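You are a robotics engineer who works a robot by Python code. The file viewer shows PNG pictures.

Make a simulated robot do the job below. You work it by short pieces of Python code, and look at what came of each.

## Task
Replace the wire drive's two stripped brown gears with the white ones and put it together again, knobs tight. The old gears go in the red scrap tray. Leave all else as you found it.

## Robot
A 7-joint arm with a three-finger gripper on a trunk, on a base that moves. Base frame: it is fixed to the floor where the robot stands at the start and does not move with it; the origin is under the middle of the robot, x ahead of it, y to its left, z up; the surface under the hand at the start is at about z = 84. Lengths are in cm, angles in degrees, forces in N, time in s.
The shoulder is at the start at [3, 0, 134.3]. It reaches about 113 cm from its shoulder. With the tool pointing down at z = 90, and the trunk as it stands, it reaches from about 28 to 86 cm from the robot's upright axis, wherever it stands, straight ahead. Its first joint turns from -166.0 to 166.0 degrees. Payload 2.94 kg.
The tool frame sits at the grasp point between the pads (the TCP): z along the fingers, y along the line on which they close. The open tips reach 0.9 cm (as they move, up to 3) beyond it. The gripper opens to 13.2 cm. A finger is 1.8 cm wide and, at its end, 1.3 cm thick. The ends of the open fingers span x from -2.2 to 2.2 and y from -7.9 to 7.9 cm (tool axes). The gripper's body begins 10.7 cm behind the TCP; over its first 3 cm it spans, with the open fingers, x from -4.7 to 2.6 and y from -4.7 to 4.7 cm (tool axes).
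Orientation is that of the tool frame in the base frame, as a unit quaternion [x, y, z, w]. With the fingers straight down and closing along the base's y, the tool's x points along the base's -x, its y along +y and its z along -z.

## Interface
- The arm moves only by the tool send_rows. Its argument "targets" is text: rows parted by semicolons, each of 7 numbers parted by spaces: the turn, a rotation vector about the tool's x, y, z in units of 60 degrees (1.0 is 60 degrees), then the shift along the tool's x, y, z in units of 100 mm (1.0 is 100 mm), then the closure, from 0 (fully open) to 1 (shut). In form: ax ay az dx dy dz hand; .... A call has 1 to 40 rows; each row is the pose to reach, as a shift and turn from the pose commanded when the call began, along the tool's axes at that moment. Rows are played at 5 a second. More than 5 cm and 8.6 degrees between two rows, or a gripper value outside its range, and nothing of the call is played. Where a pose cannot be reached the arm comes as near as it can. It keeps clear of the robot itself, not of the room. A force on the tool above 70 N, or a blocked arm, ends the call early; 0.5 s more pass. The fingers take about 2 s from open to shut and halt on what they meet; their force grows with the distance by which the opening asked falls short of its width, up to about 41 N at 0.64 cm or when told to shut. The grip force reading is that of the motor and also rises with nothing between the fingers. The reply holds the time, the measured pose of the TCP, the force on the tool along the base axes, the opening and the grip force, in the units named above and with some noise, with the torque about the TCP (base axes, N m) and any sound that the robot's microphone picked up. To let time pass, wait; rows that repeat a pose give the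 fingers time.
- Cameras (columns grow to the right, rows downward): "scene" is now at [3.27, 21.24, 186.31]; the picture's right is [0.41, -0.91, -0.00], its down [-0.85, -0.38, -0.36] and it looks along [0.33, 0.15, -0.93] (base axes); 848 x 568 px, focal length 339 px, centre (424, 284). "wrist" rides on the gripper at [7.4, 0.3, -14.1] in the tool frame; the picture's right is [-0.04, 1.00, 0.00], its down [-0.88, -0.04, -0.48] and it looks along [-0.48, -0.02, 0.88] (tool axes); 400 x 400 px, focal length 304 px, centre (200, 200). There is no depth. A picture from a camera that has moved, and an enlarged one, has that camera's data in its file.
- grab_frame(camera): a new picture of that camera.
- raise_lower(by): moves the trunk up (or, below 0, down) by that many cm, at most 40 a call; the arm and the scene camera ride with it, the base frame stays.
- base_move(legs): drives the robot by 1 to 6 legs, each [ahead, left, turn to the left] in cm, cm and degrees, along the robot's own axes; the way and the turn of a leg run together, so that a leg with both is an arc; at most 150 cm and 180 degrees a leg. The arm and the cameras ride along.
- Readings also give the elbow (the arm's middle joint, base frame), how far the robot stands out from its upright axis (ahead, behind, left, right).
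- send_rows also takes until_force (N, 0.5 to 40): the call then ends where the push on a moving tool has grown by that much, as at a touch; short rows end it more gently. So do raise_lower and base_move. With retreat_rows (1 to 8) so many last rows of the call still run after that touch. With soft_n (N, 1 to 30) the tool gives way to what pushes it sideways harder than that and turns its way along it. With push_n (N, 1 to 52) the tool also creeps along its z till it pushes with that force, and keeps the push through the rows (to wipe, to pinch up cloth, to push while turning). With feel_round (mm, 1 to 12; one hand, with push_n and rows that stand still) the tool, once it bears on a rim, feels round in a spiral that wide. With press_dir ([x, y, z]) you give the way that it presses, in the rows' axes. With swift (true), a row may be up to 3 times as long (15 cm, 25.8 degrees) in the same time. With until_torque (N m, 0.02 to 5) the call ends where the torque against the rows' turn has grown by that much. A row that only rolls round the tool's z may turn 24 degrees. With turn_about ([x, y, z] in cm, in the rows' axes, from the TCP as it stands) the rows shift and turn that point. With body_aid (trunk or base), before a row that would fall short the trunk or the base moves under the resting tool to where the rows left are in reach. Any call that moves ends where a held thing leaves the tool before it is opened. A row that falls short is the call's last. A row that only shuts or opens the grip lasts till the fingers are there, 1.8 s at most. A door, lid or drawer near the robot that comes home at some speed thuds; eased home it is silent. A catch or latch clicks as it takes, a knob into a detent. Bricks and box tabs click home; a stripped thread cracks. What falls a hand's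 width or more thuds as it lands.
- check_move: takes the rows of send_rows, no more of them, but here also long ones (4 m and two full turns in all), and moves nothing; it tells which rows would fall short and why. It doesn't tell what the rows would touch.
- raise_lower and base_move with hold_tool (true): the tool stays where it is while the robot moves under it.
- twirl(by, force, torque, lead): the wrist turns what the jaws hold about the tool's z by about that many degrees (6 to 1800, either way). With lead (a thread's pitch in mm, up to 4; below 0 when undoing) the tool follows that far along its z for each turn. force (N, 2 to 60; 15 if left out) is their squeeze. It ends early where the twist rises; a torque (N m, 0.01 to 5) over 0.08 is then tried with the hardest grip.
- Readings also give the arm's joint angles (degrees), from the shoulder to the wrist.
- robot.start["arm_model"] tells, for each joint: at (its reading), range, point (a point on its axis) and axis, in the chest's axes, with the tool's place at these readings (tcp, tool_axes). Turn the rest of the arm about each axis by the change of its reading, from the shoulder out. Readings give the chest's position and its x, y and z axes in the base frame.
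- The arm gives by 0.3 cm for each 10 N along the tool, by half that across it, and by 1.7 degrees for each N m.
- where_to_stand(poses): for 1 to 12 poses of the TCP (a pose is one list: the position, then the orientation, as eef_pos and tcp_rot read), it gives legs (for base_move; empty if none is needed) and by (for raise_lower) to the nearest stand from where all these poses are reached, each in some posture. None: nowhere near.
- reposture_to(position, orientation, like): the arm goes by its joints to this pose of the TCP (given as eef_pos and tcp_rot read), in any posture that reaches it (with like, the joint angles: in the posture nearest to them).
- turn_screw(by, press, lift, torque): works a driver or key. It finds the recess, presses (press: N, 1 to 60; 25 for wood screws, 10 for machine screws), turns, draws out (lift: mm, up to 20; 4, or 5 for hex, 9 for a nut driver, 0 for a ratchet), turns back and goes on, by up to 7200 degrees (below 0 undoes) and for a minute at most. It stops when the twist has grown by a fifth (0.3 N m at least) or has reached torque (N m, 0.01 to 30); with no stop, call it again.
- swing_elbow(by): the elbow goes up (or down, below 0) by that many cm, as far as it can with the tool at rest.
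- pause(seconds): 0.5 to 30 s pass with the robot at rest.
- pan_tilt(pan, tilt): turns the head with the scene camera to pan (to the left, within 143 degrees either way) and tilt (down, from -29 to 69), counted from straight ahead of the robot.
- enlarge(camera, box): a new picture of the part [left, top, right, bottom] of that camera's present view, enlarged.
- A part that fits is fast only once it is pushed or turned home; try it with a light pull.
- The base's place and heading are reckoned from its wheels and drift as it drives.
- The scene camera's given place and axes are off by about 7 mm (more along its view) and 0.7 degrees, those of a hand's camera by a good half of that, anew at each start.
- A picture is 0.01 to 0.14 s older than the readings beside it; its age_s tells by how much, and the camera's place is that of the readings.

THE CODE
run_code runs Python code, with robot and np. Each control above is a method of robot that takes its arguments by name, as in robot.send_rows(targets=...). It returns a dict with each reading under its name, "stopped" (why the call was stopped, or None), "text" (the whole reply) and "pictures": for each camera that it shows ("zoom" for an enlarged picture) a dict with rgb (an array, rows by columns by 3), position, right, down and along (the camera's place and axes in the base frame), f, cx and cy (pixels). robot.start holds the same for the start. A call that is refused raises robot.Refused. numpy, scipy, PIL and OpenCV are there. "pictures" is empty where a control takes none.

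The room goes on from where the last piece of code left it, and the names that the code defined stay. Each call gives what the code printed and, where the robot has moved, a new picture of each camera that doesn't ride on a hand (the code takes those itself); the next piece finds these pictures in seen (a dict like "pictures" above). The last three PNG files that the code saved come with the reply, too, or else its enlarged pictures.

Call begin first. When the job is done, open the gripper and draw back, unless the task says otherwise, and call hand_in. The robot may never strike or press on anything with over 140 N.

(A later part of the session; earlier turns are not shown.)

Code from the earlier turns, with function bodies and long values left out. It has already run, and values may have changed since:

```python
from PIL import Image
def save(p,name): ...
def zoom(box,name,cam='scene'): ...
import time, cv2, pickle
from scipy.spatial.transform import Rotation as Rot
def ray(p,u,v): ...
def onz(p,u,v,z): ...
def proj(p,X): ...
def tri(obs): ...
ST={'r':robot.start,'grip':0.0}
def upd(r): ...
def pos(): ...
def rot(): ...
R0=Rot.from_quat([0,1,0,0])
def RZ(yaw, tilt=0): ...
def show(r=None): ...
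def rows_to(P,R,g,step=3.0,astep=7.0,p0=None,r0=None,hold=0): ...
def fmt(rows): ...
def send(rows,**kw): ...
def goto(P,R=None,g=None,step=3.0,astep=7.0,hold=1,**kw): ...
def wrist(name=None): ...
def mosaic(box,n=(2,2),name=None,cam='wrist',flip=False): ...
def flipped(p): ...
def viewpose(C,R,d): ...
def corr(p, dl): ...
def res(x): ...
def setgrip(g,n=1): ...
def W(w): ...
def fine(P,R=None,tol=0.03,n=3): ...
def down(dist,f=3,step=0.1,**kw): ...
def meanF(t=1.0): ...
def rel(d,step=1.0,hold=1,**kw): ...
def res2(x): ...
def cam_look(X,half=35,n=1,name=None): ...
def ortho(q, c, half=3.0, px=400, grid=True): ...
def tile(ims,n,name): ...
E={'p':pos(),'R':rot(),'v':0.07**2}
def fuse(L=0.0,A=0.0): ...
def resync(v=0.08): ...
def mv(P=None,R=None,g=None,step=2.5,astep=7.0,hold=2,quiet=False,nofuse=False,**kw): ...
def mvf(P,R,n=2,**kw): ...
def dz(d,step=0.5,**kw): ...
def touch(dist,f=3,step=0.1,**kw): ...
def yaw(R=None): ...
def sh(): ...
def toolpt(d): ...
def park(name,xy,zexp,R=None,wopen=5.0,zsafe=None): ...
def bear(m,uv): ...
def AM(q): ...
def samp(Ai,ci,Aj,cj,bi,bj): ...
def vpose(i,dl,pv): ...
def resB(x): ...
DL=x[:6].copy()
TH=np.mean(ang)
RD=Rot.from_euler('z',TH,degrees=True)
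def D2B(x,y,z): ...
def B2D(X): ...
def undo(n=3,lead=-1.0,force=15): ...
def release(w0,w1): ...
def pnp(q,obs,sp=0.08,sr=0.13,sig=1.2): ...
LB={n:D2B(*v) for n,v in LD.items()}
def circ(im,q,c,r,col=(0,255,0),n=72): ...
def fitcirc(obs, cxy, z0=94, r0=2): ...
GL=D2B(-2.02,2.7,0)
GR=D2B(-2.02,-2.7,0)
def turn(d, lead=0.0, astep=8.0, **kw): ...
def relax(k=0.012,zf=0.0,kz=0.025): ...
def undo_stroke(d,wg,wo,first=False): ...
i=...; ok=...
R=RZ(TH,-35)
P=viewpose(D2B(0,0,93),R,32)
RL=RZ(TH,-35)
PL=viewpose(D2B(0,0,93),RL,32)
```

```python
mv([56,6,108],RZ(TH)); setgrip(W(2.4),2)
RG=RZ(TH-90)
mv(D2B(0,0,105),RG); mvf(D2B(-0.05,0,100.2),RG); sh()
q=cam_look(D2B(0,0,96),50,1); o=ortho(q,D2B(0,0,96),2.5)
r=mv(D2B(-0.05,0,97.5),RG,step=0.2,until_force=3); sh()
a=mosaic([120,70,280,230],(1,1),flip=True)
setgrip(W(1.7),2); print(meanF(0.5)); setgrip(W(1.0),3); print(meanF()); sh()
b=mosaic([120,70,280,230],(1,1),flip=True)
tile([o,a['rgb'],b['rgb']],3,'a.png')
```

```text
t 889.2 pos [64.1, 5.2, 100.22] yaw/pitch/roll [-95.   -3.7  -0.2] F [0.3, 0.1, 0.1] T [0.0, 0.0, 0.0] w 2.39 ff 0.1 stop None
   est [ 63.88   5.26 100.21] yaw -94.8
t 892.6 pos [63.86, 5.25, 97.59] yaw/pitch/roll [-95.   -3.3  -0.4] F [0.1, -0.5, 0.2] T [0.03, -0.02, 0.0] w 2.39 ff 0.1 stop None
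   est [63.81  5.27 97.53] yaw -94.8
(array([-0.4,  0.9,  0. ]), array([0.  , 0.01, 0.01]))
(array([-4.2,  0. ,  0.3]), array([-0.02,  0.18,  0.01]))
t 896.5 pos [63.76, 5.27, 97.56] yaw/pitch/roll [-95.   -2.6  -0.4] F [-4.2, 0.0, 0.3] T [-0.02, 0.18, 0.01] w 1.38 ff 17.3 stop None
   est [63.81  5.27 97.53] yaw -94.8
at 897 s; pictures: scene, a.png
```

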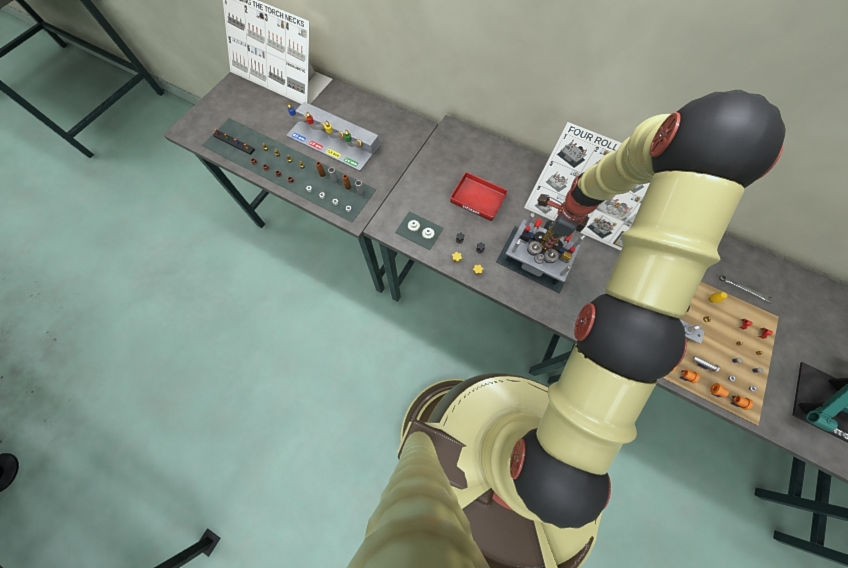

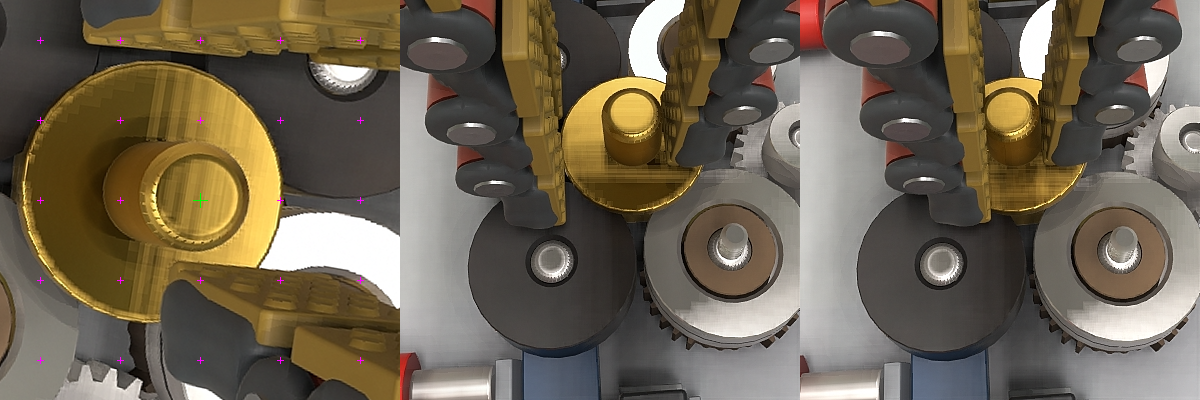

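```python
setgrip(W(2.4),2); dz(3,0.5); print(ST['r']['text'])
print((E['R']*R0.inv()).as_euler('zyx',degrees=True))
resync()
for i in range(3):
    mv(D2B(0,0,101),RG); sh(); print(ST['r']['joint angles'])
```

```text
time_s: 900.2
eef_pos: [63.97, 5.4, 100.69]
tcp_rot: [0.737, 0.675, 0.017, 0.018]
force: [1.1, 0.8, -0.1]
mean force: [-0.01, 0.26, 0.31]
torque: [-0.03, -0.02, 0.03]
grip_width: 2.4
finger_force: 0.1
joint angles: [-5.2, 50.0, -6.1, 107.5, -1.2, 25.5, 101.2]
elbow: [38.52, 3.07, 162.04]
joints allow a turn about the tool's z of: [70.0, -270.0]
trunk travel left (down, up): [-40.8, 13.2]
robot x, y, heading: [-0.39, 0.1, 0.1]
stands out: [68.2, 27.0, 30.1, 27.0]
chest position: [0.7, 0.22, 134.19]
chest axes: [[1.0, 0.0, -0.0058], [0.0, 1.0, -0.0015], [0.0058, 0.0015, 1.0]]
head pan, tilt: [24.0, 68.8]
[-94.87  -0.97  -0.09]
t 901.1 pos [63.72, 5.27, 100.82] yaw/pitch/roll [-94.6   0.1  -0.2] F [0.5, -0.3, -0.2] T [-0.01, -0.01, -0.01] w 2.4 ff 0.1 stop None
   est [ 63.78   5.27 100.91] yaw -94.8
[-5.0, 50.7, -6.7, 105.6, -0.4, 30.0, 100.0]
t 901.7 pos [63.87, 5.14, 101.1] yaw/pitch/roll [-94.6   0.1  -0.2] F [0.1, -0.7, -0.5] T [-0.03, 0.0, 0.02] w 2.4 ff 0.0 stop None
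   est [ 63.85   5.23 101.04] yaw -94.8
[-4.9, 50.5, -6.6, 105.7, -0.4, 30.1, 99.9]
t 902.4 pos [63.78, 5.33, 100.99] yaw/pitch/roll [-94.6   0.1  -0.2] F [0.2, -0.6, -0.6] T [0.0, -0.05, -0.03] w 2.4 ff 0.1 stop None
   est [ 63.82   5.29 101.  ] yaw -94.8
[-5.0, 50.6, -6.6, 105.6, -0.4, 30.1, 100.0]
at 902 s; pictures: scene
```

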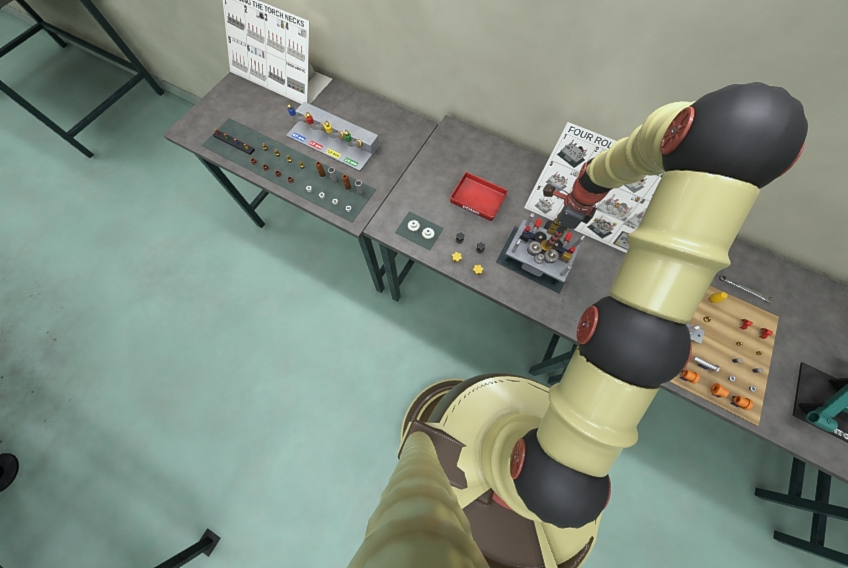

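```python
def fuse(L=0.0,A=0.0):
    r=ST['r']; F=np.array(r['force'])
    E['v']+=(0.012*L)**2+(0.002*A)**2+0.015**2
    if np.linalg.norm(F)<3.0:
        dr=(E['R'].inv()*rot()).as_rotvec()
        if np.degrees(np.linalg.norm(dr))>0.9 or np.linalg.norm(pos()-E['p'])>0.7:
            print('  resync',np.degrees(dr),pos()-E['p']); resync(); return
        K=E['v']/(E['v']+0.08**2); E['p']=E['p']+K*(pos()-E['p']); E['v']*=1-K
        E['R']=E['R']*Rot.from_rotvec(max(0.5*K,0.15)*dr)
def mvf(P,R,n=3,**kw):
    for i in range(n+1):
        r=mv(P,R,**kw)
        if r['stopped'] or (np.linalg.norm(E['p']-P)<0.03 and np.degrees((E['R'].inv()*R).magnitude())<0.12): break
    return r
mv(D2B(0,0,113),RG)
r=upd(robot.reposture_to(position=list(map(float,pos())),orientation=ST['r']['tcp_rot'],like=[-5,19,28,88,0,44,100])); print(r['text']); resync()
mvf(D2B(-0.05,0,100.2),RG); sh(); print(ST['r']['joint angles'])
q=cam_look(D2B(0,0,96),50,1); o=ortho(q,D2B(0,0,96),2.5); tile([o],1,'a.png')
```

```text
time_s: 906.0
eef_pos: [63.93, 5.49, 112.8]
tcp_rot: [0.735, 0.678, 0.002, 0.002]
force: [0.5, 0.1, -0.4]
torque: [0.0, 0.02, 0.03]
grip_width: 2.4
finger_force: 0.0
joint angles: [-5.1, 39.0, -9.7, 106.6, -0.1, 43.5, 99.9]
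elbow: [31.52, 2.51, 166.93]
trunk travel left (down, up): [-40.8, 13.2]
robot x, y, heading: [-0.39, 0.1, 0.1]
stands out: [69.4, 27.0, 30.1, 27.0]
chest position: [0.74, 0.3, 131.88]
chest axes: [[1.0, 0.0, -0.0055], [0.0, 1.0, -0.0014], [0.0055, 0.0014, 1.0]]
head pan, tilt: [24.0, 68.8]
t 909.9 pos [63.81, 5.43, 100.11] yaw/pitch/roll [-94.6   0.1   0.2] F [0.7, 0.1, 0.2] T [0.03, 0.02, -0.01] w 2.4 ff 0.2 stop None
   est [ 63.79   5.32 100.18] yaw -94.8
[-4.7, 47.8, -3.9, 104.2, 0.5, 31.8, 99.0]
at 910 s; pictures: scene, a.png
```

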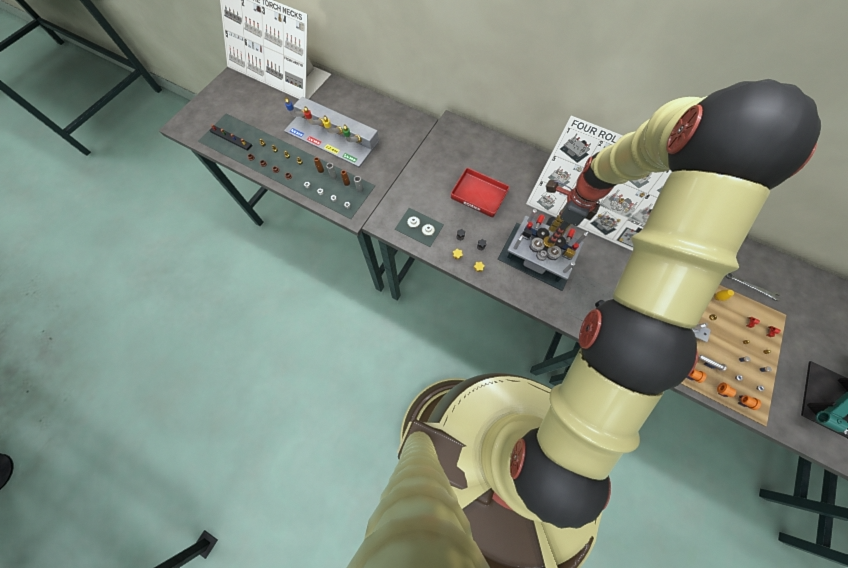

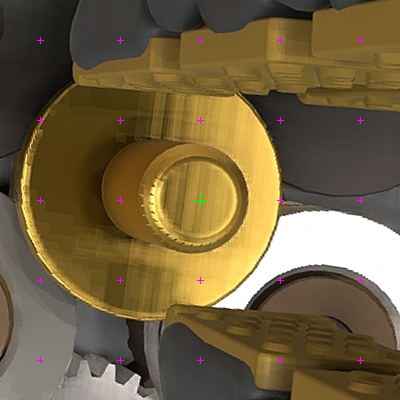

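```python
r=mv(D2B(-0.05,-0.03,97.5),RG,step=0.2,until_force=3); sh()
setgrip(W(1.7),2); setgrip(W(1.0),3); print(meanF()); setgrip(1.0,2); print(meanF()); sh()
GUIDE0=(E['p'].copy(),E['R'])
a=mosaic([120,70,280,230],(2,2),flip=True)
r=dz(1.5,0.1,until_force=6); sh()
if not r['stopped']:
    r=dz(2.5,0.2,until_force=6); sh()
b=mosaic([120,70,280,230],(2,2),flip=True)
tile([a['rgb'],b['rgb']],2,'a.png')
Ssc=robot.grab_frame(camera='scene')['pictures']['scene']; u,v=proj(Ssc,E['p']-[0,0,4]); zoom([u-36,v-24,u+36,v+24],'b.png');
```

```text
t 913.3 pos [63.81, 5.18, 97.69] yaw/pitch/roll [-94.6   0.1   0.2] F [0.7, -0.5, 1.1] T [-0.03, 0.02, 0.05] w 2.4 ff 0.0 stop None
   est [63.79  5.23 97.56] yaw -94.8
(array([-2.1, -0.1,  0. ]), array([0.07, 0.1 , 0.01]))
(array([-3.7,  1.5,  0.5]), array([ 0.02,  0.15, -0.02]))
t 918.5 pos [63.91, 5.11, 97.42] yaw/pitch/roll [-94.8   0.3  -0.1] F [-3.7, 1.5, 0.5] T [0.02, 0.15, -0.02] w 1.36 ff 41.0 stop None
   est [63.79  5.23 97.56] yaw -94.8
t 922.3 pos [63.83, 5.16, 98.89] yaw/pitch/roll [-94.8  -0.1  -0.2] F [-0.1, -0.6, -0.9] T [0.03, -0.02, 0.0] w 1.36 ff 40.9 stop None
   est [63.8   5.21 99.01] yaw -94.8
t 925.5 pos [63.85, 5.28, 101.64] yaw/pitch/roll [-94.8  -0.1  -0.2] F [-0.9, -1.0, -0.6] T [0.01, 0.0, 0.0] w 1.36 ff 40.7 stop None
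   est [ 63.82   5.23 101.55] yaw -94.8
at 926 s; pictures: scene, a.png, b.png
```

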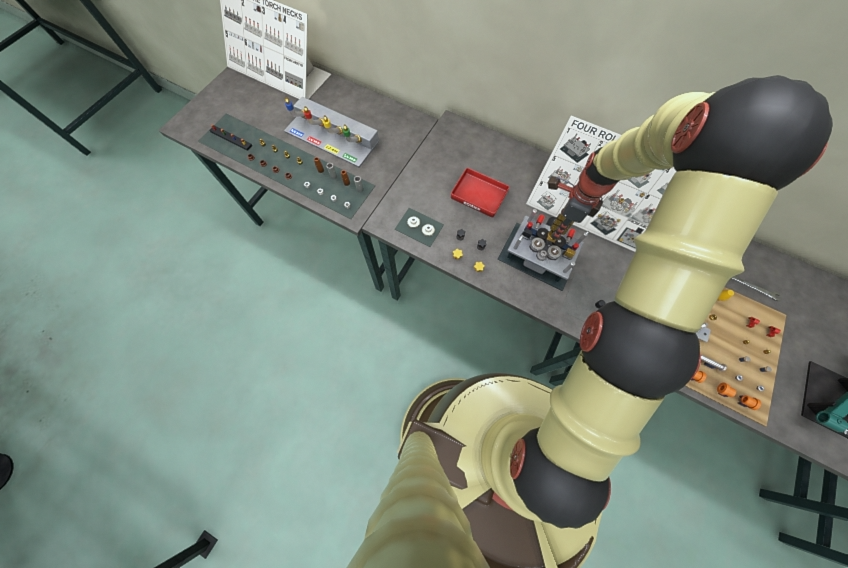

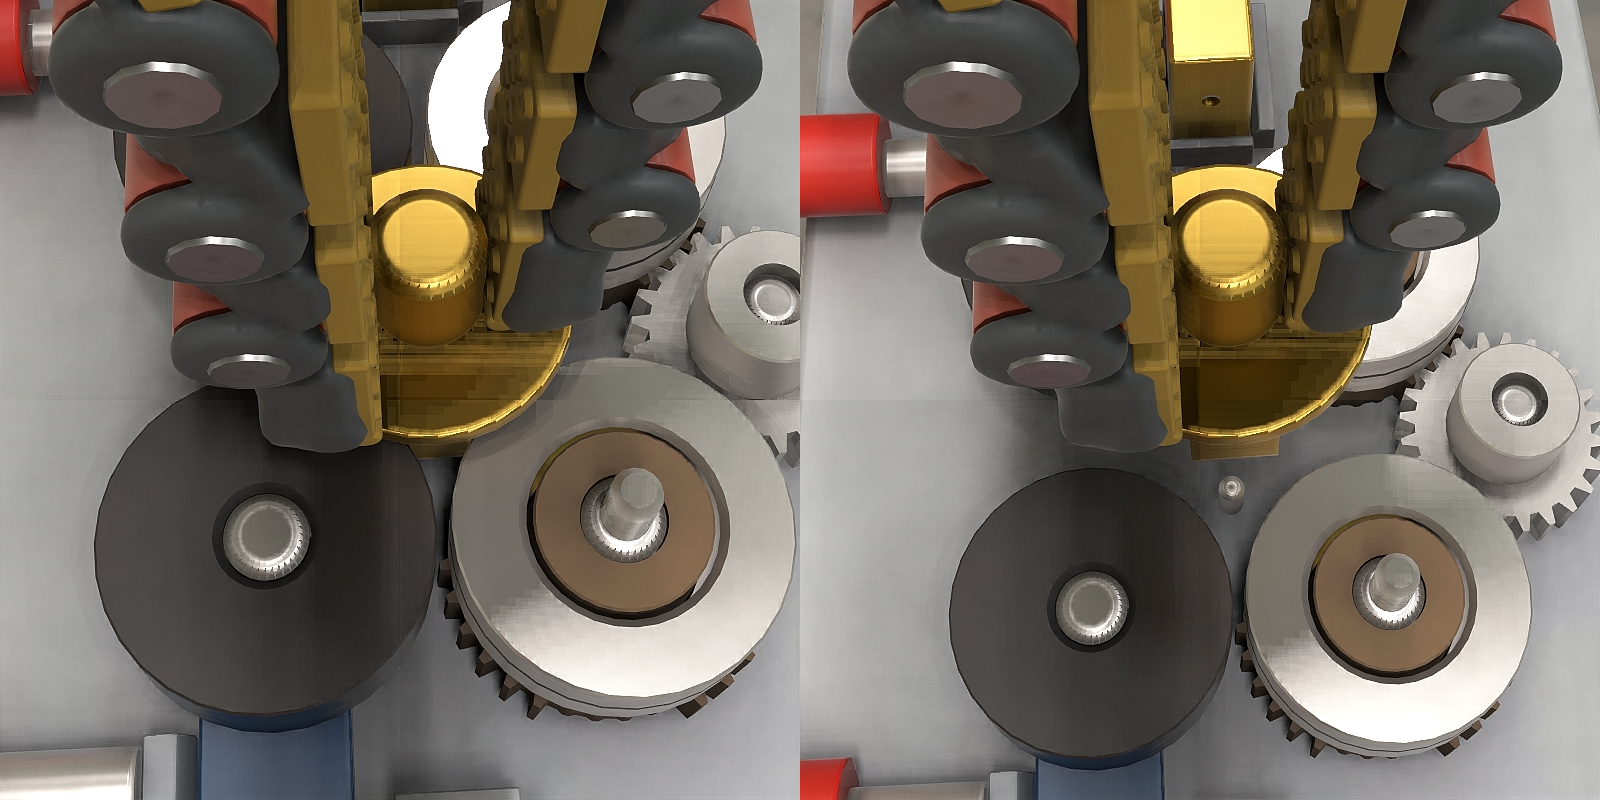

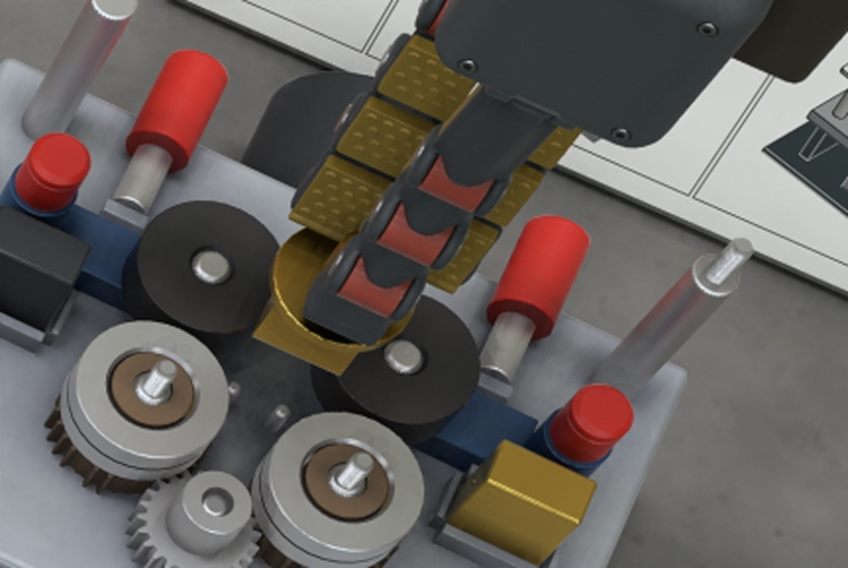

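```python
GUIDEPIC=b
dz(5,1.5); mv([49.5,10,106.5],RG)
park('guide',(49.5,10),83.95+97.55-91.65,RG)
a=mosaic([120,70,280,230],(2,2),flip=True)
r=mv(E['p']+[0,0,-0.05],nofuse=True); print(meanF(0.5))
setgrip(W(1.25),2); setgrip(W(1.6),2); setgrip(W(3.0),2)
b=mosaic([120,70,280,230],(2,2),flip=True); GUIDEPARK=b
dz(3,0.5); tile([a['rgb'],b['rgb']],2,'a.png'); 
mv([49.5,10,106],RG); setgrip(0.0)
R=RZ(TH); mv(viewpose(D2B(-1,0,94),R,29),R); upd(robot.pause(seconds=0.6)); 
A2=corr(mosaic([130,130,270,270],(2,2),'b.png',flip=True),DL)
```

```text
t 937.7 pos [49.46, 9.97, 90.07] yaw/pitch/roll [-94.8   0.1   0.1] F [-0.6, 0.8, -0.6] T [0.02, 0.01, 0.0] w 1.36 ff 41.1 stop stopped in row 15: the force on the tool changed by as much as was asked; the commanded pose now lies on the row's line, as far along as the tool got
   est [49.53  9.99 90.07] yaw -94.8
F [ 0.5  0.3 -0.1]
(array([ 0.4,  0.3, -1.4]), array([-0.02, -0.02,  0.  ]))
at 952 s; pictures: scene, a.png, b.png
```

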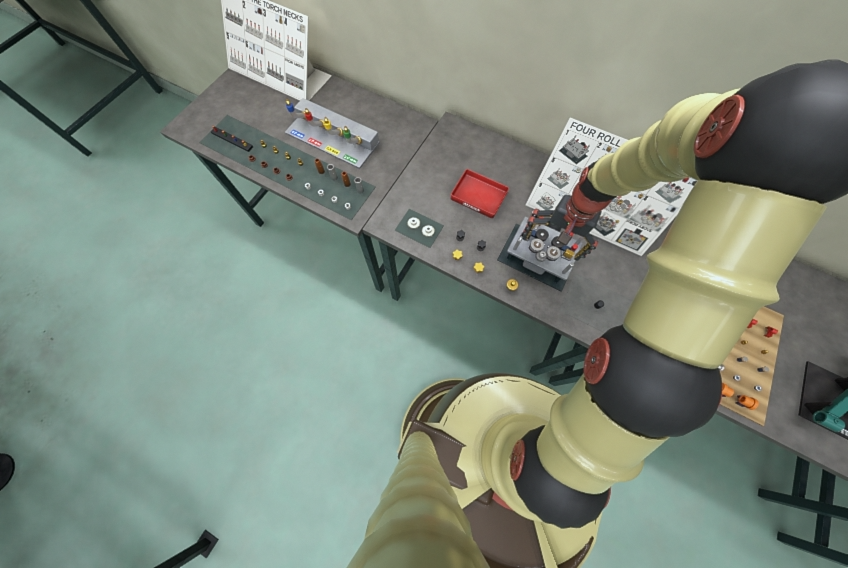

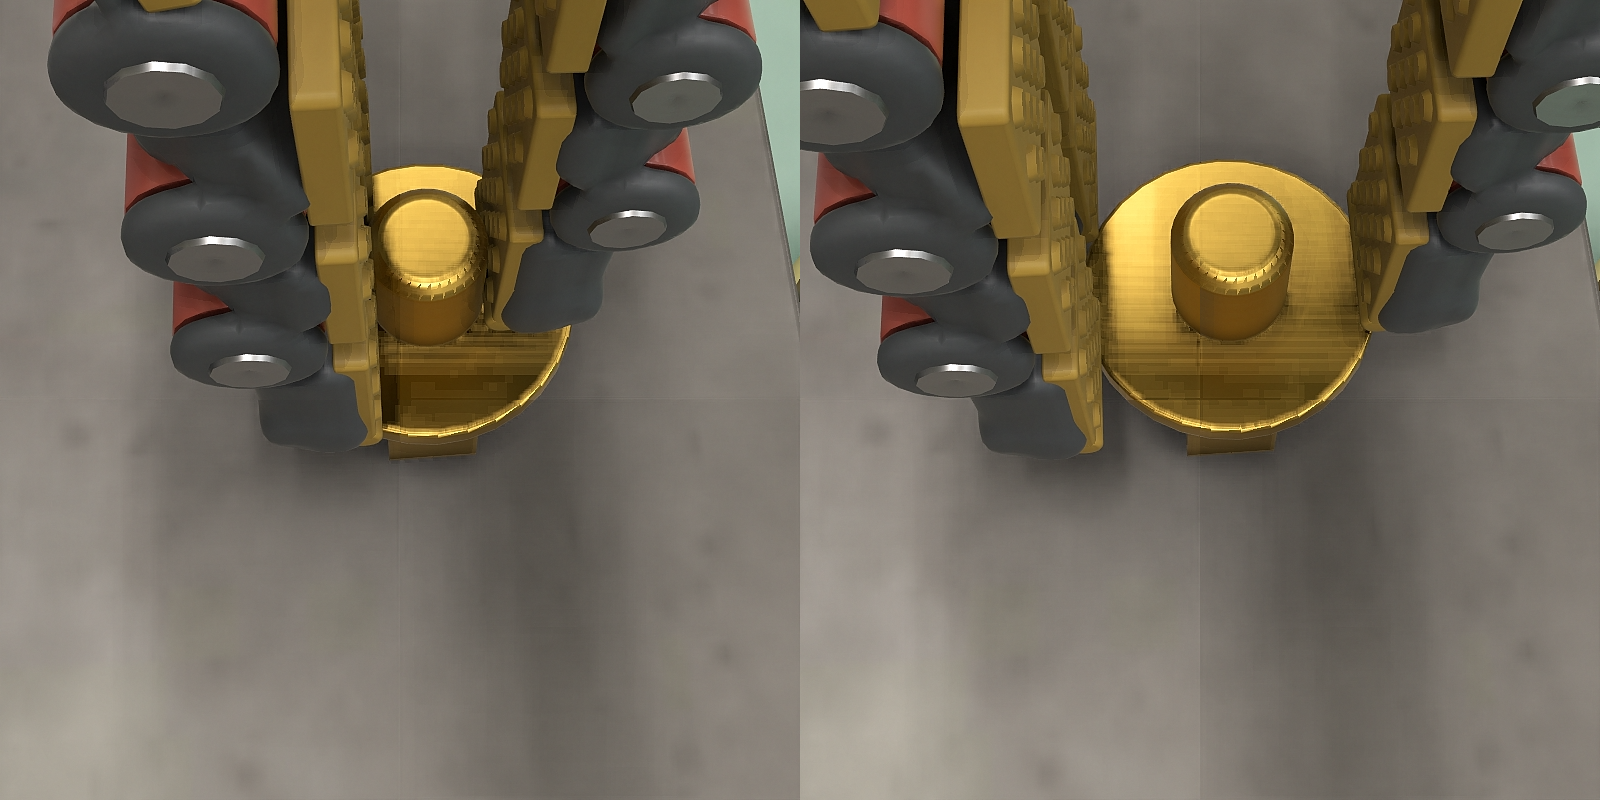

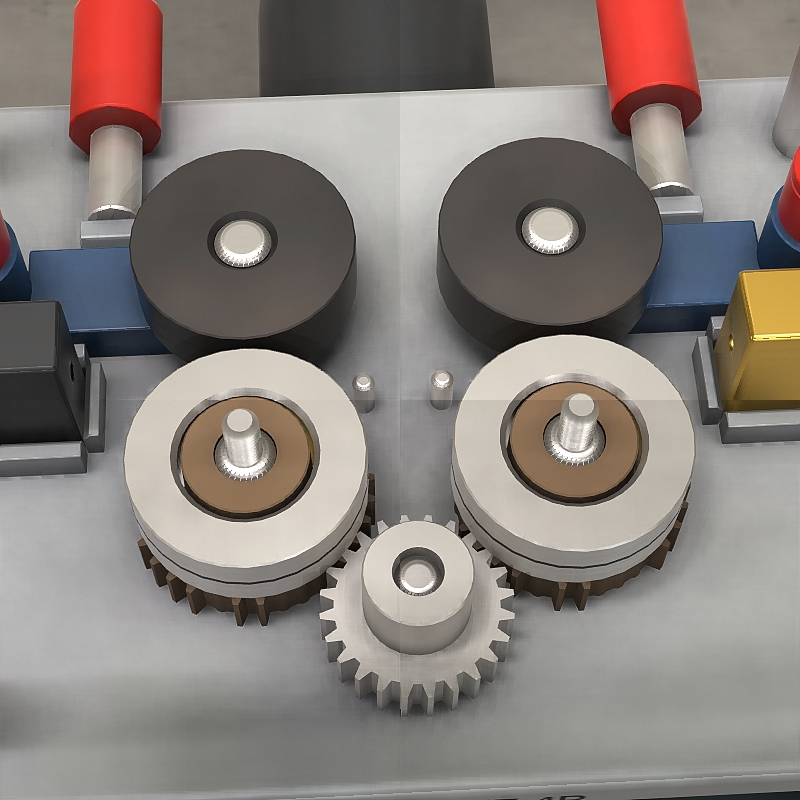

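```python
A2p=pnp(A2,[(LB['pinL'],(241,240)),(LB['pinR'],(548,227)),(LB['pinion'],(419,574))])
for uv in ((364,381),(442,378)):
    o_,d_=ray(A2p,*uv); a_=B2D(o_); b_=RD.inv().apply(d_); t=-a_[0]/b_[0]; print('pin',a_+t*b_)
for uv,g in (((240,421),GL),((581,406),GR)):
    o_,d_=ray(A2p,*uv); a_=B2D(o_); b_=RD.inv().apply(d_); t=(-2.02-a_[0])/b_[0]; print('stud',a_+t*b_)
RRL=RZ(TH+36.8); RRR=RZ(TH+143.2)
setgrip(W(4.7),2)
mv([*GL[:2],104],RRL); mvf([*GL[:2],98.2],RRL); sh()
X=D2B(-2.02,2.7,93.9); q=cam_look(X,80,2,'b.png'); tile([ortho(q,X,3,600)],1,'a.png')
```

```text
pnp [-0.17 -0.03  0.05 -0.04  0.01 -0.08] rms px 1.1
pin [ 0.    0.67 92.44]
pin [ 0.   -0.71 92.42]
stud [-2.02  2.69 95.04]
stud [-2.02 -2.71 94.98]
t 959.5 pos [62.05, 8.35, 98.31] yaw/pitch/roll [31.8 -0.1 -0.1] F [0.5, -0.4, -0.4] T [0.0, -0.08, -0.03] w 4.69 ff 0.0 stop None
   est [62.05  8.19 98.23] yaw 32.0
at 960 s; pictures: scene, b.png, a.png
```

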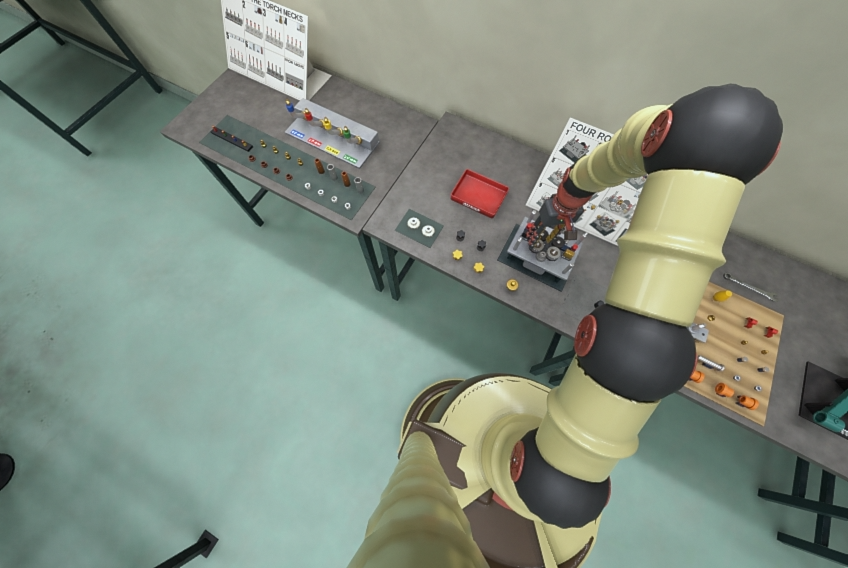

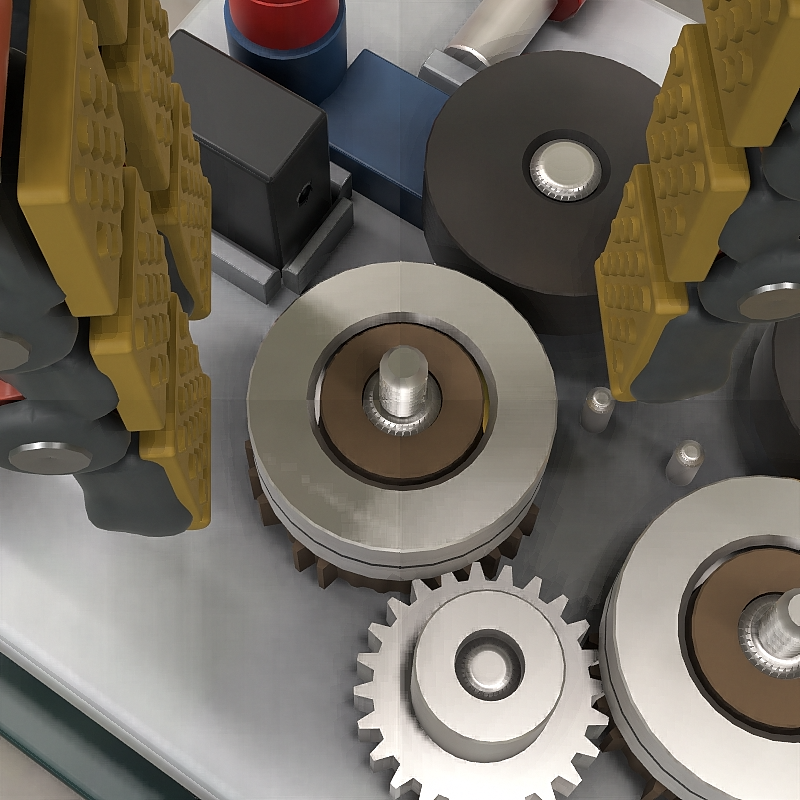

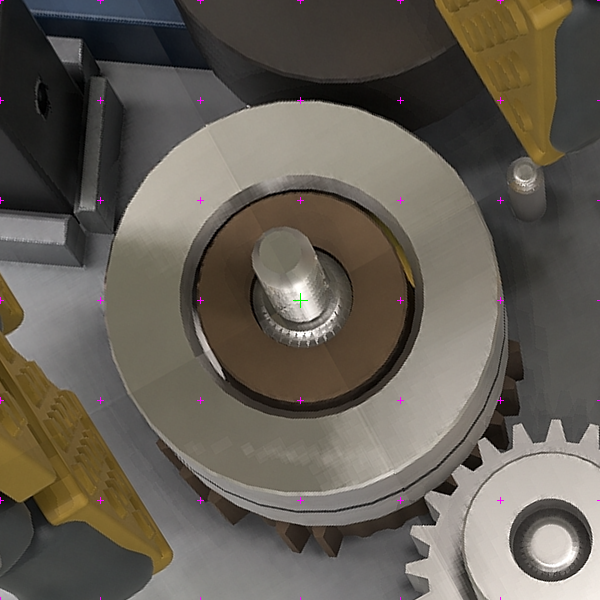

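```python
from scipy.ndimage import map_coordinates
from scipy.optimize import minimize
def edgefit(q,circles,rng_=0.45,zsig=0.1,draw=None,freez=True):
    # returns the shift d of the circles as seen (seen = model + d)
    g=np.log(q['rgb'].astype(np.float32)+25)
    P=[];N=[]
    for c,r in circles:
        n=int(max(24,r*45)); a=np.linspace(0,2*np.pi,n,endpoint=False); e=np.c_[np.cos(a),np.sin(a),0*a]
        P.append(np.array(c)+r*e); N.append(np.c_[-e[:,1],e[:,0],0*a])
    P=np.vstack(P); T=np.vstack(N); A=np.c_[q['right'],q['down'],q['along']]
    def pj(X): d=(X-q['position'])@A; return d[...,:2]/d[...,2:]*q['f']+[q['cx']-0.5,q['cy']-0.5]
    t=pj(P+0.01*T)-pj(P); t/=np.linalg.norm(t,axis=1)[:,None]; nn=np.c_[-t[:,1],t[:,0]]
    ppc=q['f']/np.linalg.norm(P.mean(0)-q['position'])
    def grads(sig):
        b=cv2.GaussianBlur(g,(0,0),sig); gx=cv2.Sobel(b,cv2.CV_32F,1,0)/8*sig; gy=cv2.Sobel(b,cv2.CV_32F,0,1)/8*sig
        return gx,gy
    def score(D,G,each=False):
        uv=pj(P[None]+np.atleast_2d(D)[:,None]).astype(np.float32)
        gx=cv2.remap(G[0],uv[...,0],uv[...,1],cv2.INTER_LINEAR); gy=cv2.remap(G[1],uv[...,0],uv[...,1],cv2.INTER_LINEAR)
        gn=np.linalg.norm(gx*nn[None,:,0,None]+gy*nn[None,:,1,None],axis=-1); gt=np.linalg.norm(gx*t[None,:,0,None]+gy*t[None,:,1,None],axis=-1)
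        s=np.maximum(gn-1.0*gt,0); s=s/(s+0.08)
        return s if each else s.mean(1)
    G=grads(max(1.2,0.03*ppc)); xs=np.arange(-rng_,rng_+1e-6,0.03)
    D=np.array([[a,b,0] for a in xs for b in xs]); d0=D[np.argmax(score(D,G))]
    G=grads(max(1.0,0.012*ppc))
    if freez:
        f=lambda d:-score(d,G)[0]+0.004*(d[2]/zsig)**2
        v=(P.mean(0)-q['position']); v=v/abs(v[2])
        best=min((minimize(f,d0+k*v,method='Nelder-Mead',options=dict(initial_simplex=d0+k*v+np.r_[np.zeros((1,3)),0.03*np.eye(3)],xatol=0.002,fatol=1e-4)) for k in (-0.08,0,0.08)),key=lambda s:s.fun); d=best.x
    else:
        f=lambda d:-score(np.r_[d,0],G)[0]
        d=np.r_[minimize(f,d0[:2],method='Nelder-Mead',options=dict(initial_simplex=d0[:2]+np.r_[np.zeros((1,2)),0.03*np.eye(2)],xatol=0.002,fatol=1e-4)).x,0]
    if draw is not None:
        im=q['rgb'].copy(); s=score(d,G,True)[0]
        for (u,v),k in zip(pj(P+d),s): cv2.circle(im,(int(u*8),int(v*8)),10,(0,255,0) if k>0.3 else (255,0,255),-1,cv2.LINE_AA,3)
        draw.append(im)
    return d,score(d,G)[0]
# refine the radii and heights of the reference circles on the posed views
CAND=dict(idlL=(D2B(2.08,2.69,93.91),1.96),idlR=(D2B(2.08,-2.69,93.91),1.96),hub=(D2B(-4.28,0,93.96),0.9),hubbore=(D2B(-4.28,0,93.96),0.41),boreL=(D2B(2.08,2.69,93.91),0.6),boreR=(D2B(2.08,-2.69,93.91),0.6),
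  rollL=(D2B(-2.02,2.7,93.9),1.98),rollLin=(D2B(-2.02,2.7,93.9),1.2),ghubL=(D2B(-2.02,2.7,93.9),1.05),gbore=(D2B(-2.02,2.7,93.9),0.5))
for n,(c,r) in CAND.items():
    out=[]
    for qq in (A2p,q):
        rs=r+np.arange(-0.08,0.081,0.02); ss=[edgefit(qq,[(c,rr)],0.15,freez=False) for rr in rs]; k=int(np.argmax([s_[1] for s_ in ss]))
        out.append((round(rs[k],2),RD.inv().apply(ss[k][0])[:2].round(2),round(float(ss[k][1]),2)))
    print(n,out)
```

```text
idlL [(np.float64(1.96), array([ 0.01, -0.01]), 0.73), (np.float64(1.96), array([ 0.04, -0.02]), 0.47)]
idlR [(np.float64(1.98), array([-0.02, -0.03]), 0.72), (np.float64(1.9), array([0.01, 0.01]), 0.08)]
hub [(np.float64(0.88), array([-0.02,  0.  ]), 0.63), (np.float64(0.86), array([ 0.06, -0.  ]), 0.76)]
hubbore [(np.float64(0.41), array([-0., -0.]), 0.83), (np.float64(0.41), array([ 0.06, -0.  ]), 0.86)]
boreL [(np.float64(0.52), array([-0.07, -0.03]), 0.72), (np.float64(0.52), array([-0.02, -0.04]), 0.67)]
boreR [(np.float64(0.52), array([-0.08, -0.01]), 0.71), (np.float64(0.52), array([-0.14, -0.16]), 0.0)]
rollL [(np.float64(1.98), array([-0.03, -0.02]), 0.71), (np.float64(1.96), array([ 0.04, -0.02]), 0.65)]
rollLin [(np.float64(1.12), array([-0.06, -0.01]), 0.81), (np.float64(1.12), array([ 0.  , -0.04]), 0.8)]
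ghubL [(np.float64(1.13), array([-0.06, -0.02]), 0.81), (np.float64(1.05), array([ 0.02, -0.01]), 0.79)]
gbore [(np.float64(0.44), array([-0.01,  0.02]), 0.55), (np.float64(0.46), array([ 0.06, -0.03]), 0.51)]
at 960 s; pictures: none, as the robot has not moved
```

```python
REF=[(D2B(2.08,2.69,93.91),1.96),(D2B(2.07,-2.71,93.91),1.96),(D2B(-4.28,0,93.96),0.88),(D2B(-4.28,0,93.96),0.41)]
DRAW=[]
def vfix(circles=None,center=None,half=105,apply=True,freez=True,minscore=0.15,n=2):
    circles=REF if circles is None else circles
    center=np.mean([c for c,r in circles],0) if center is None else center
    q=cam_look(center,half,n); DRAW.clear()
    d,s=edgefit(q,circles,0.4,draw=DRAW,freez=freez); tp=pos()-d
    print('vfix d',d,'score %.2f'%s,'true',tp,'est',E['p'])
    if apply and s>minscore:
        E['p']=np.r_[tp[:2],0.5*(tp[2]+E['p'][2])]; E['v']=0.03**2
    return q
def servo(P,R,circles=None,n=3,tol=0.05,**kw):
    for i in range(n):
        vfix(circles,**kw)
        if np.linalg.norm((E['p']-P)[:2])<tol: return True
        mv(P,R,nofuse=True)
    vfix(circles,**kw); return np.linalg.norm((E['p']-P)[:2])<tol
servo(np.r_[GL[:2],98.0],RRL); Image.fromarray(DRAW[0]).save('a.png')
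r=mv([*GL[:2],96.0],RRL,step=0.15,until_force=3,nofuse=True); sh()
vfix(apply=False); Image.fromarray(DRAW[0]).save('b.png')
```

```text
vfix d [ 0.07 -0.   -0.06] score 0.58 true [61.98  8.35 98.37] est [62.05  8.19 98.23]
vfix d [ 0.05 -0.    0.04] score 0.56 true [62.11  8.07 97.86] est [62.05  8.14 98.  ]
vfix d [ 0.06 -0.01  0.03] score 0.57 true [62.09  8.09 97.89] est [62.05  8.14 98.  ]
vfix d [-0.03  0.17 -0.01] score 0.57 true [62.22  7.92 97.94] est [62.05  8.14 98.  ]
t 965.0 pos [61.83, 8.25, 96.08] yaw/pitch/roll [32.3 -0.  -0.1] F [0.1, 0.0, 0.4] T [-0.01, 0.0, 0.02] w 4.69 ff 0.0 stop None
   est [62.05  8.14 96.  ] yaw 32.0
vfix d [ 0.01  0.05 -0.07] score 0.55 true [61.82  8.2  96.15] est [62.05  8.14 96.  ]
at 965 s; pictures: scene, a.png, b.png
```

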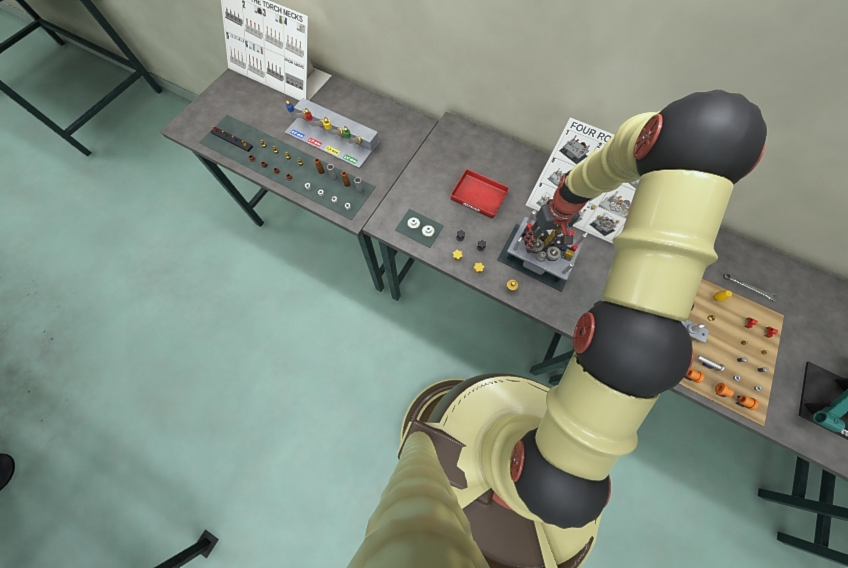

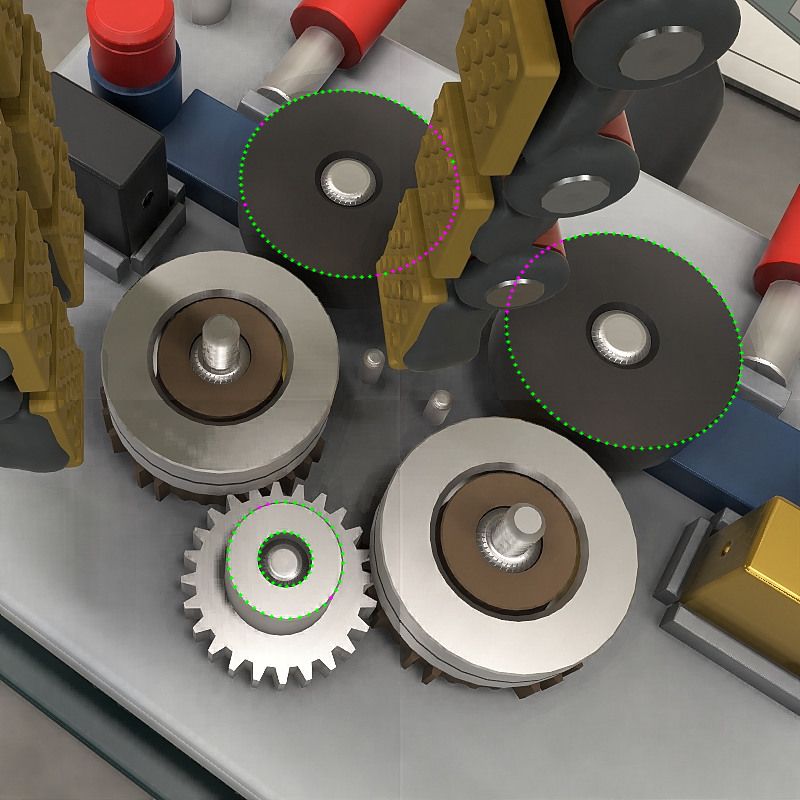

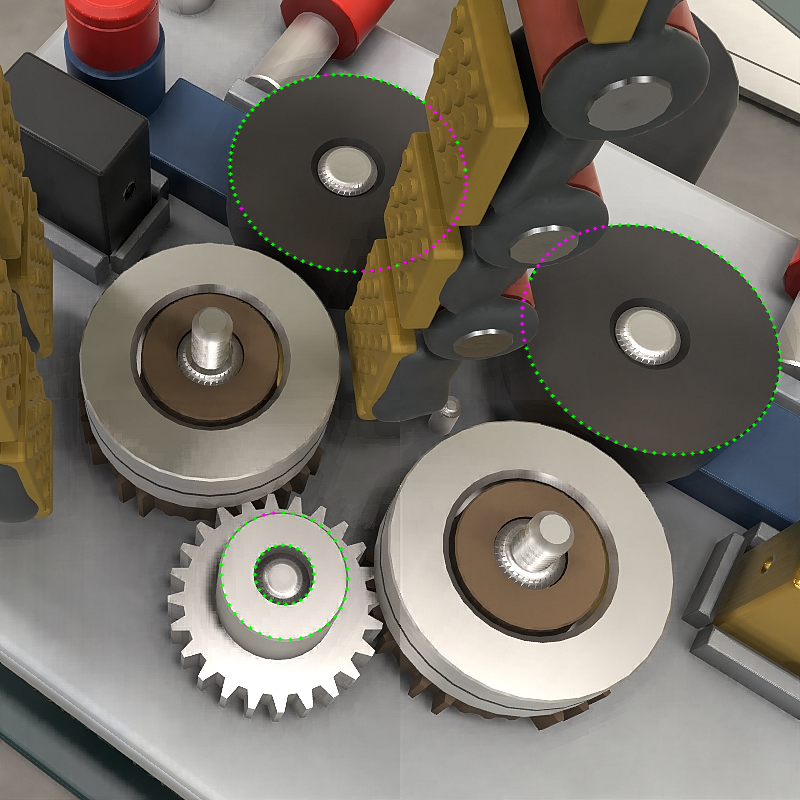

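```python
mv(E['p']+[0.1,0,-0.05],nofuse=True); vfix(apply=False)
setgrip(W(4.25),2); print(meanF(0.5)); setgrip(W(3.7),3); print(meanF(0.5)); sh()
print(relax()); print(meanF(0.5)); setgrip(1.0,2); print(meanF(0.5))
vfix(apply=False); ROLL0=mosaic([120,70,280,230],(2,2),'a.png',flip=True)
r=dz(1.5,0.1,until_force=6,nofuse=True); sh()
if not r['stopped']:
    r=dz(2.0,0.2,until_force=6); sh()
mosaic([120,70,280,230],(2,2),'b.png',flip=True);
```

```text
vfix d [ 0.06  0.05 -0.03] score 0.53 true [61.88  8.21 95.97] est [62.15  8.14 95.95]
(array([ 0.6,  1.4, -0.4]), array([0.01, 0.  , 0.03]))
(array([-0.7, -1.4,  2.8]), array([-0.02,  0.  ,  0.02]))
t 969.2 pos [61.96, 8.27, 95.95] yaw/pitch/roll [32.3  0.2 -0.2] F [-0.7, -1.4, 2.8] T [-0.02, 0.0, 0.02] w 3.93 ff 11.3 stop None
   est [62.15  8.14 95.95] yaw 32.0
[-1.2 -2.3  2.2]
(array([-0.2, -0.7,  1. ]), array([ 0.01, -0.01,  0.02]))
(array([ 0. ,  0.3, -0.6]), array([0.  , 0.  , 0.01]))
vfix d [-0.01  0.09 -0.04] score 0.57 true [61.96  8.17 95.99] est [62.13  8.11 96.01]
t 975.9 pos [62.13, 8.26, 97.47] yaw/pitch/roll [32.3  0.2 -0.2] F [-0.2, 0.5, -0.3] T [-0.01, 0.01, 0.03] w 3.86 ff 38.9 stop None
   est [62.13  8.11 97.51] yaw 32.0
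t 978.5 pos [62.06, 8.08, 99.55] yaw/pitch/roll [32.3  0.2 -0.2] F [-0.1, 0.1, -0.9] T [-0.02, 0.02, 0.0] w 3.86 ff 39.0 stop None
   est [62.12  8.1  99.51] yaw 32.0
at 979 s; pictures: scene, a.png, b.png
```

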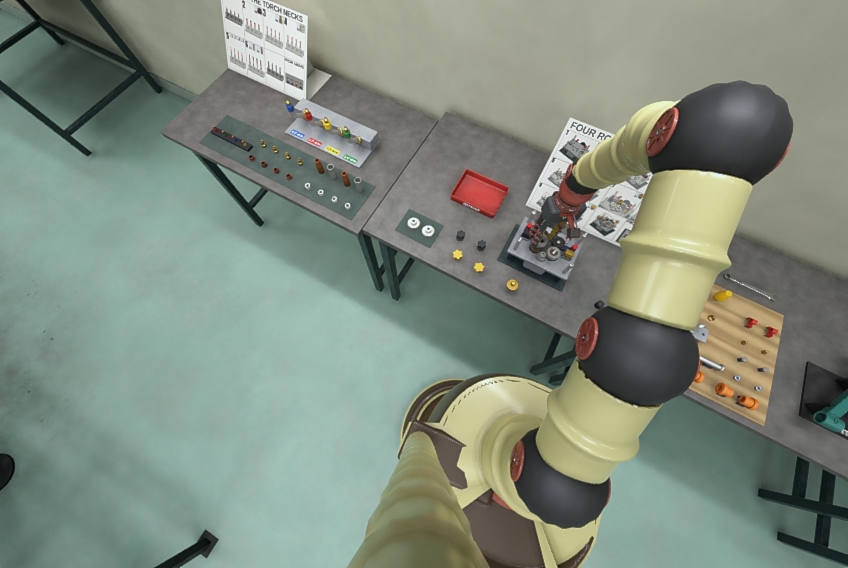

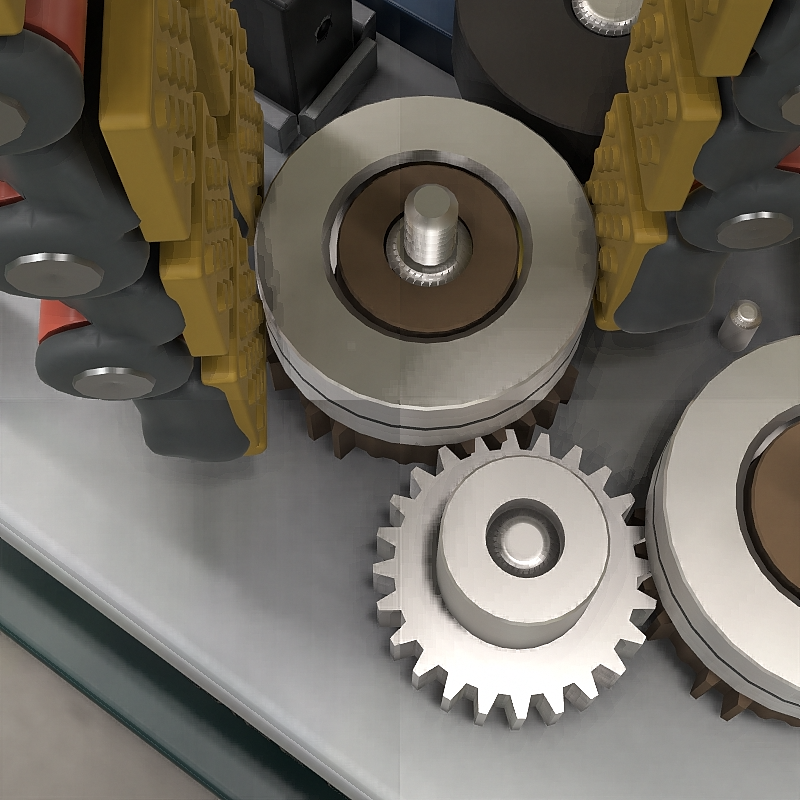

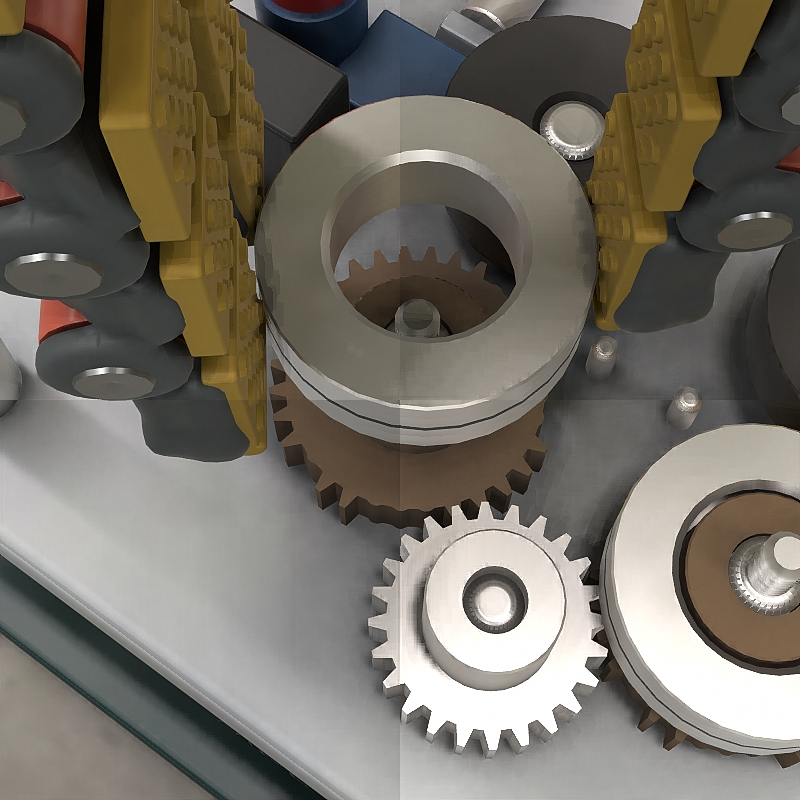

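```python
def truep(circles=None,half=105):
    circles=REF if circles is None else circles
    q=cam_look(np.mean([c for c,r in circles],0),half,2); d,s=edgefit(q,circles,0.4); return pos()-d,s
dz(1.5,0.5,nofuse=True)
log=[]
for i in range(6):
    for d,stp in ((-0.6,0.1),(-0.6,0.6),(1.2,0.6)):
        dz(d,stp,nofuse=True); tp,s=truep(); log.append(np.r_[d,stp,tp-E['p'],pos()-tp,s,ST['r']['chest position']])
log=np.array(log); print(log); print(log[:,2:8].std(0))
```

```text
[[ -0.6    0.1   -0.29   0.19   0.17   0.04  -0.08  -0.04   0.54   0.68   0.2  132.7 ]
 [ -0.6    0.6   -0.04   0.25   0.04  -0.01   0.    -0.03   0.53   0.71   0.2  132.7 ]
 [  1.2    0.6   -0.14  -0.06   0.16   0.04   0.09  -0.07   0.55   0.68   0.19 132.7 ]
 [ -0.6    0.1   -0.19   0.13   0.05   0.08   0.04  -0.03   0.54   0.68   0.19 132.7 ]
 [ -0.6    0.6   -0.33   0.1    0.04   0.19   0.18   0.     0.53   0.67   0.19 132.7 ]
 [  1.2    0.6   -0.12   0.22  -0.14   0.1    0.03   0.04   0.54   0.69   0.2  132.7 ]
 [ -0.6    0.1   -0.24   0.12   0.09   0.     0.09  -0.04   0.53   0.68   0.19 132.7 ]
 [ -0.6    0.6   -0.02   0.07   0.12  -0.06   0.04   0.05   0.53   0.68   0.19 132.7 ]
 [  1.2    0.6   -0.26   0.24   0.15   0.13  -0.06  -0.05   0.54   0.67   0.19 132.7 ]
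 [ -0.6    0.1   -0.09   0.07   0.02   0.05   0.08  -0.01   0.54   0.68   0.2  132.7 ]
 [ -0.6    0.6   -0.17   0.2   -0.02   0.04  -0.     0.04   0.54   0.71   0.2  132.7 ]
 [  1.2    0.6   -0.31   0.17   0.16   0.16   0.03  -0.04   0.54   0.67   0.19 132.7 ]
 [ -0.6    0.1   -0.1    0.16   0.02  -0.06  -0.02  -0.01   0.54   0.68   0.2  132.7 ]
 [ -0.6    0.6   -0.29   0.35   0.03   0.07  -0.05  -0.02   0.52   0.7    0.2  132.7 ]
 [  1.2    0.6   -0.22   0.12   0.12   0.11  -0.09  -0.11   0.54   0.68   0.19 132.7 ]
 [ -0.6    0.1   -0.19  -0.     0.03   0.05   0.1    0.02   0.53   0.68   0.2  132.7 ]
 [ -0.6    0.6   -0.08   0.26  -0.05  -0.01   0.01  -0.03   0.51   0.7    0.2  132.7 ]
 [  1.2    0.6   -0.19   0.03   0.     0.13   0.02  -0.01   0.54   0.68   0.2  132.7 ]]
[0.09 0.1  0.08 0.07 0.07 0.04]
at 1001 s; pictures: scene, 1119_zoom.png, 1120_zoom.png, 1121_zoom.png
```

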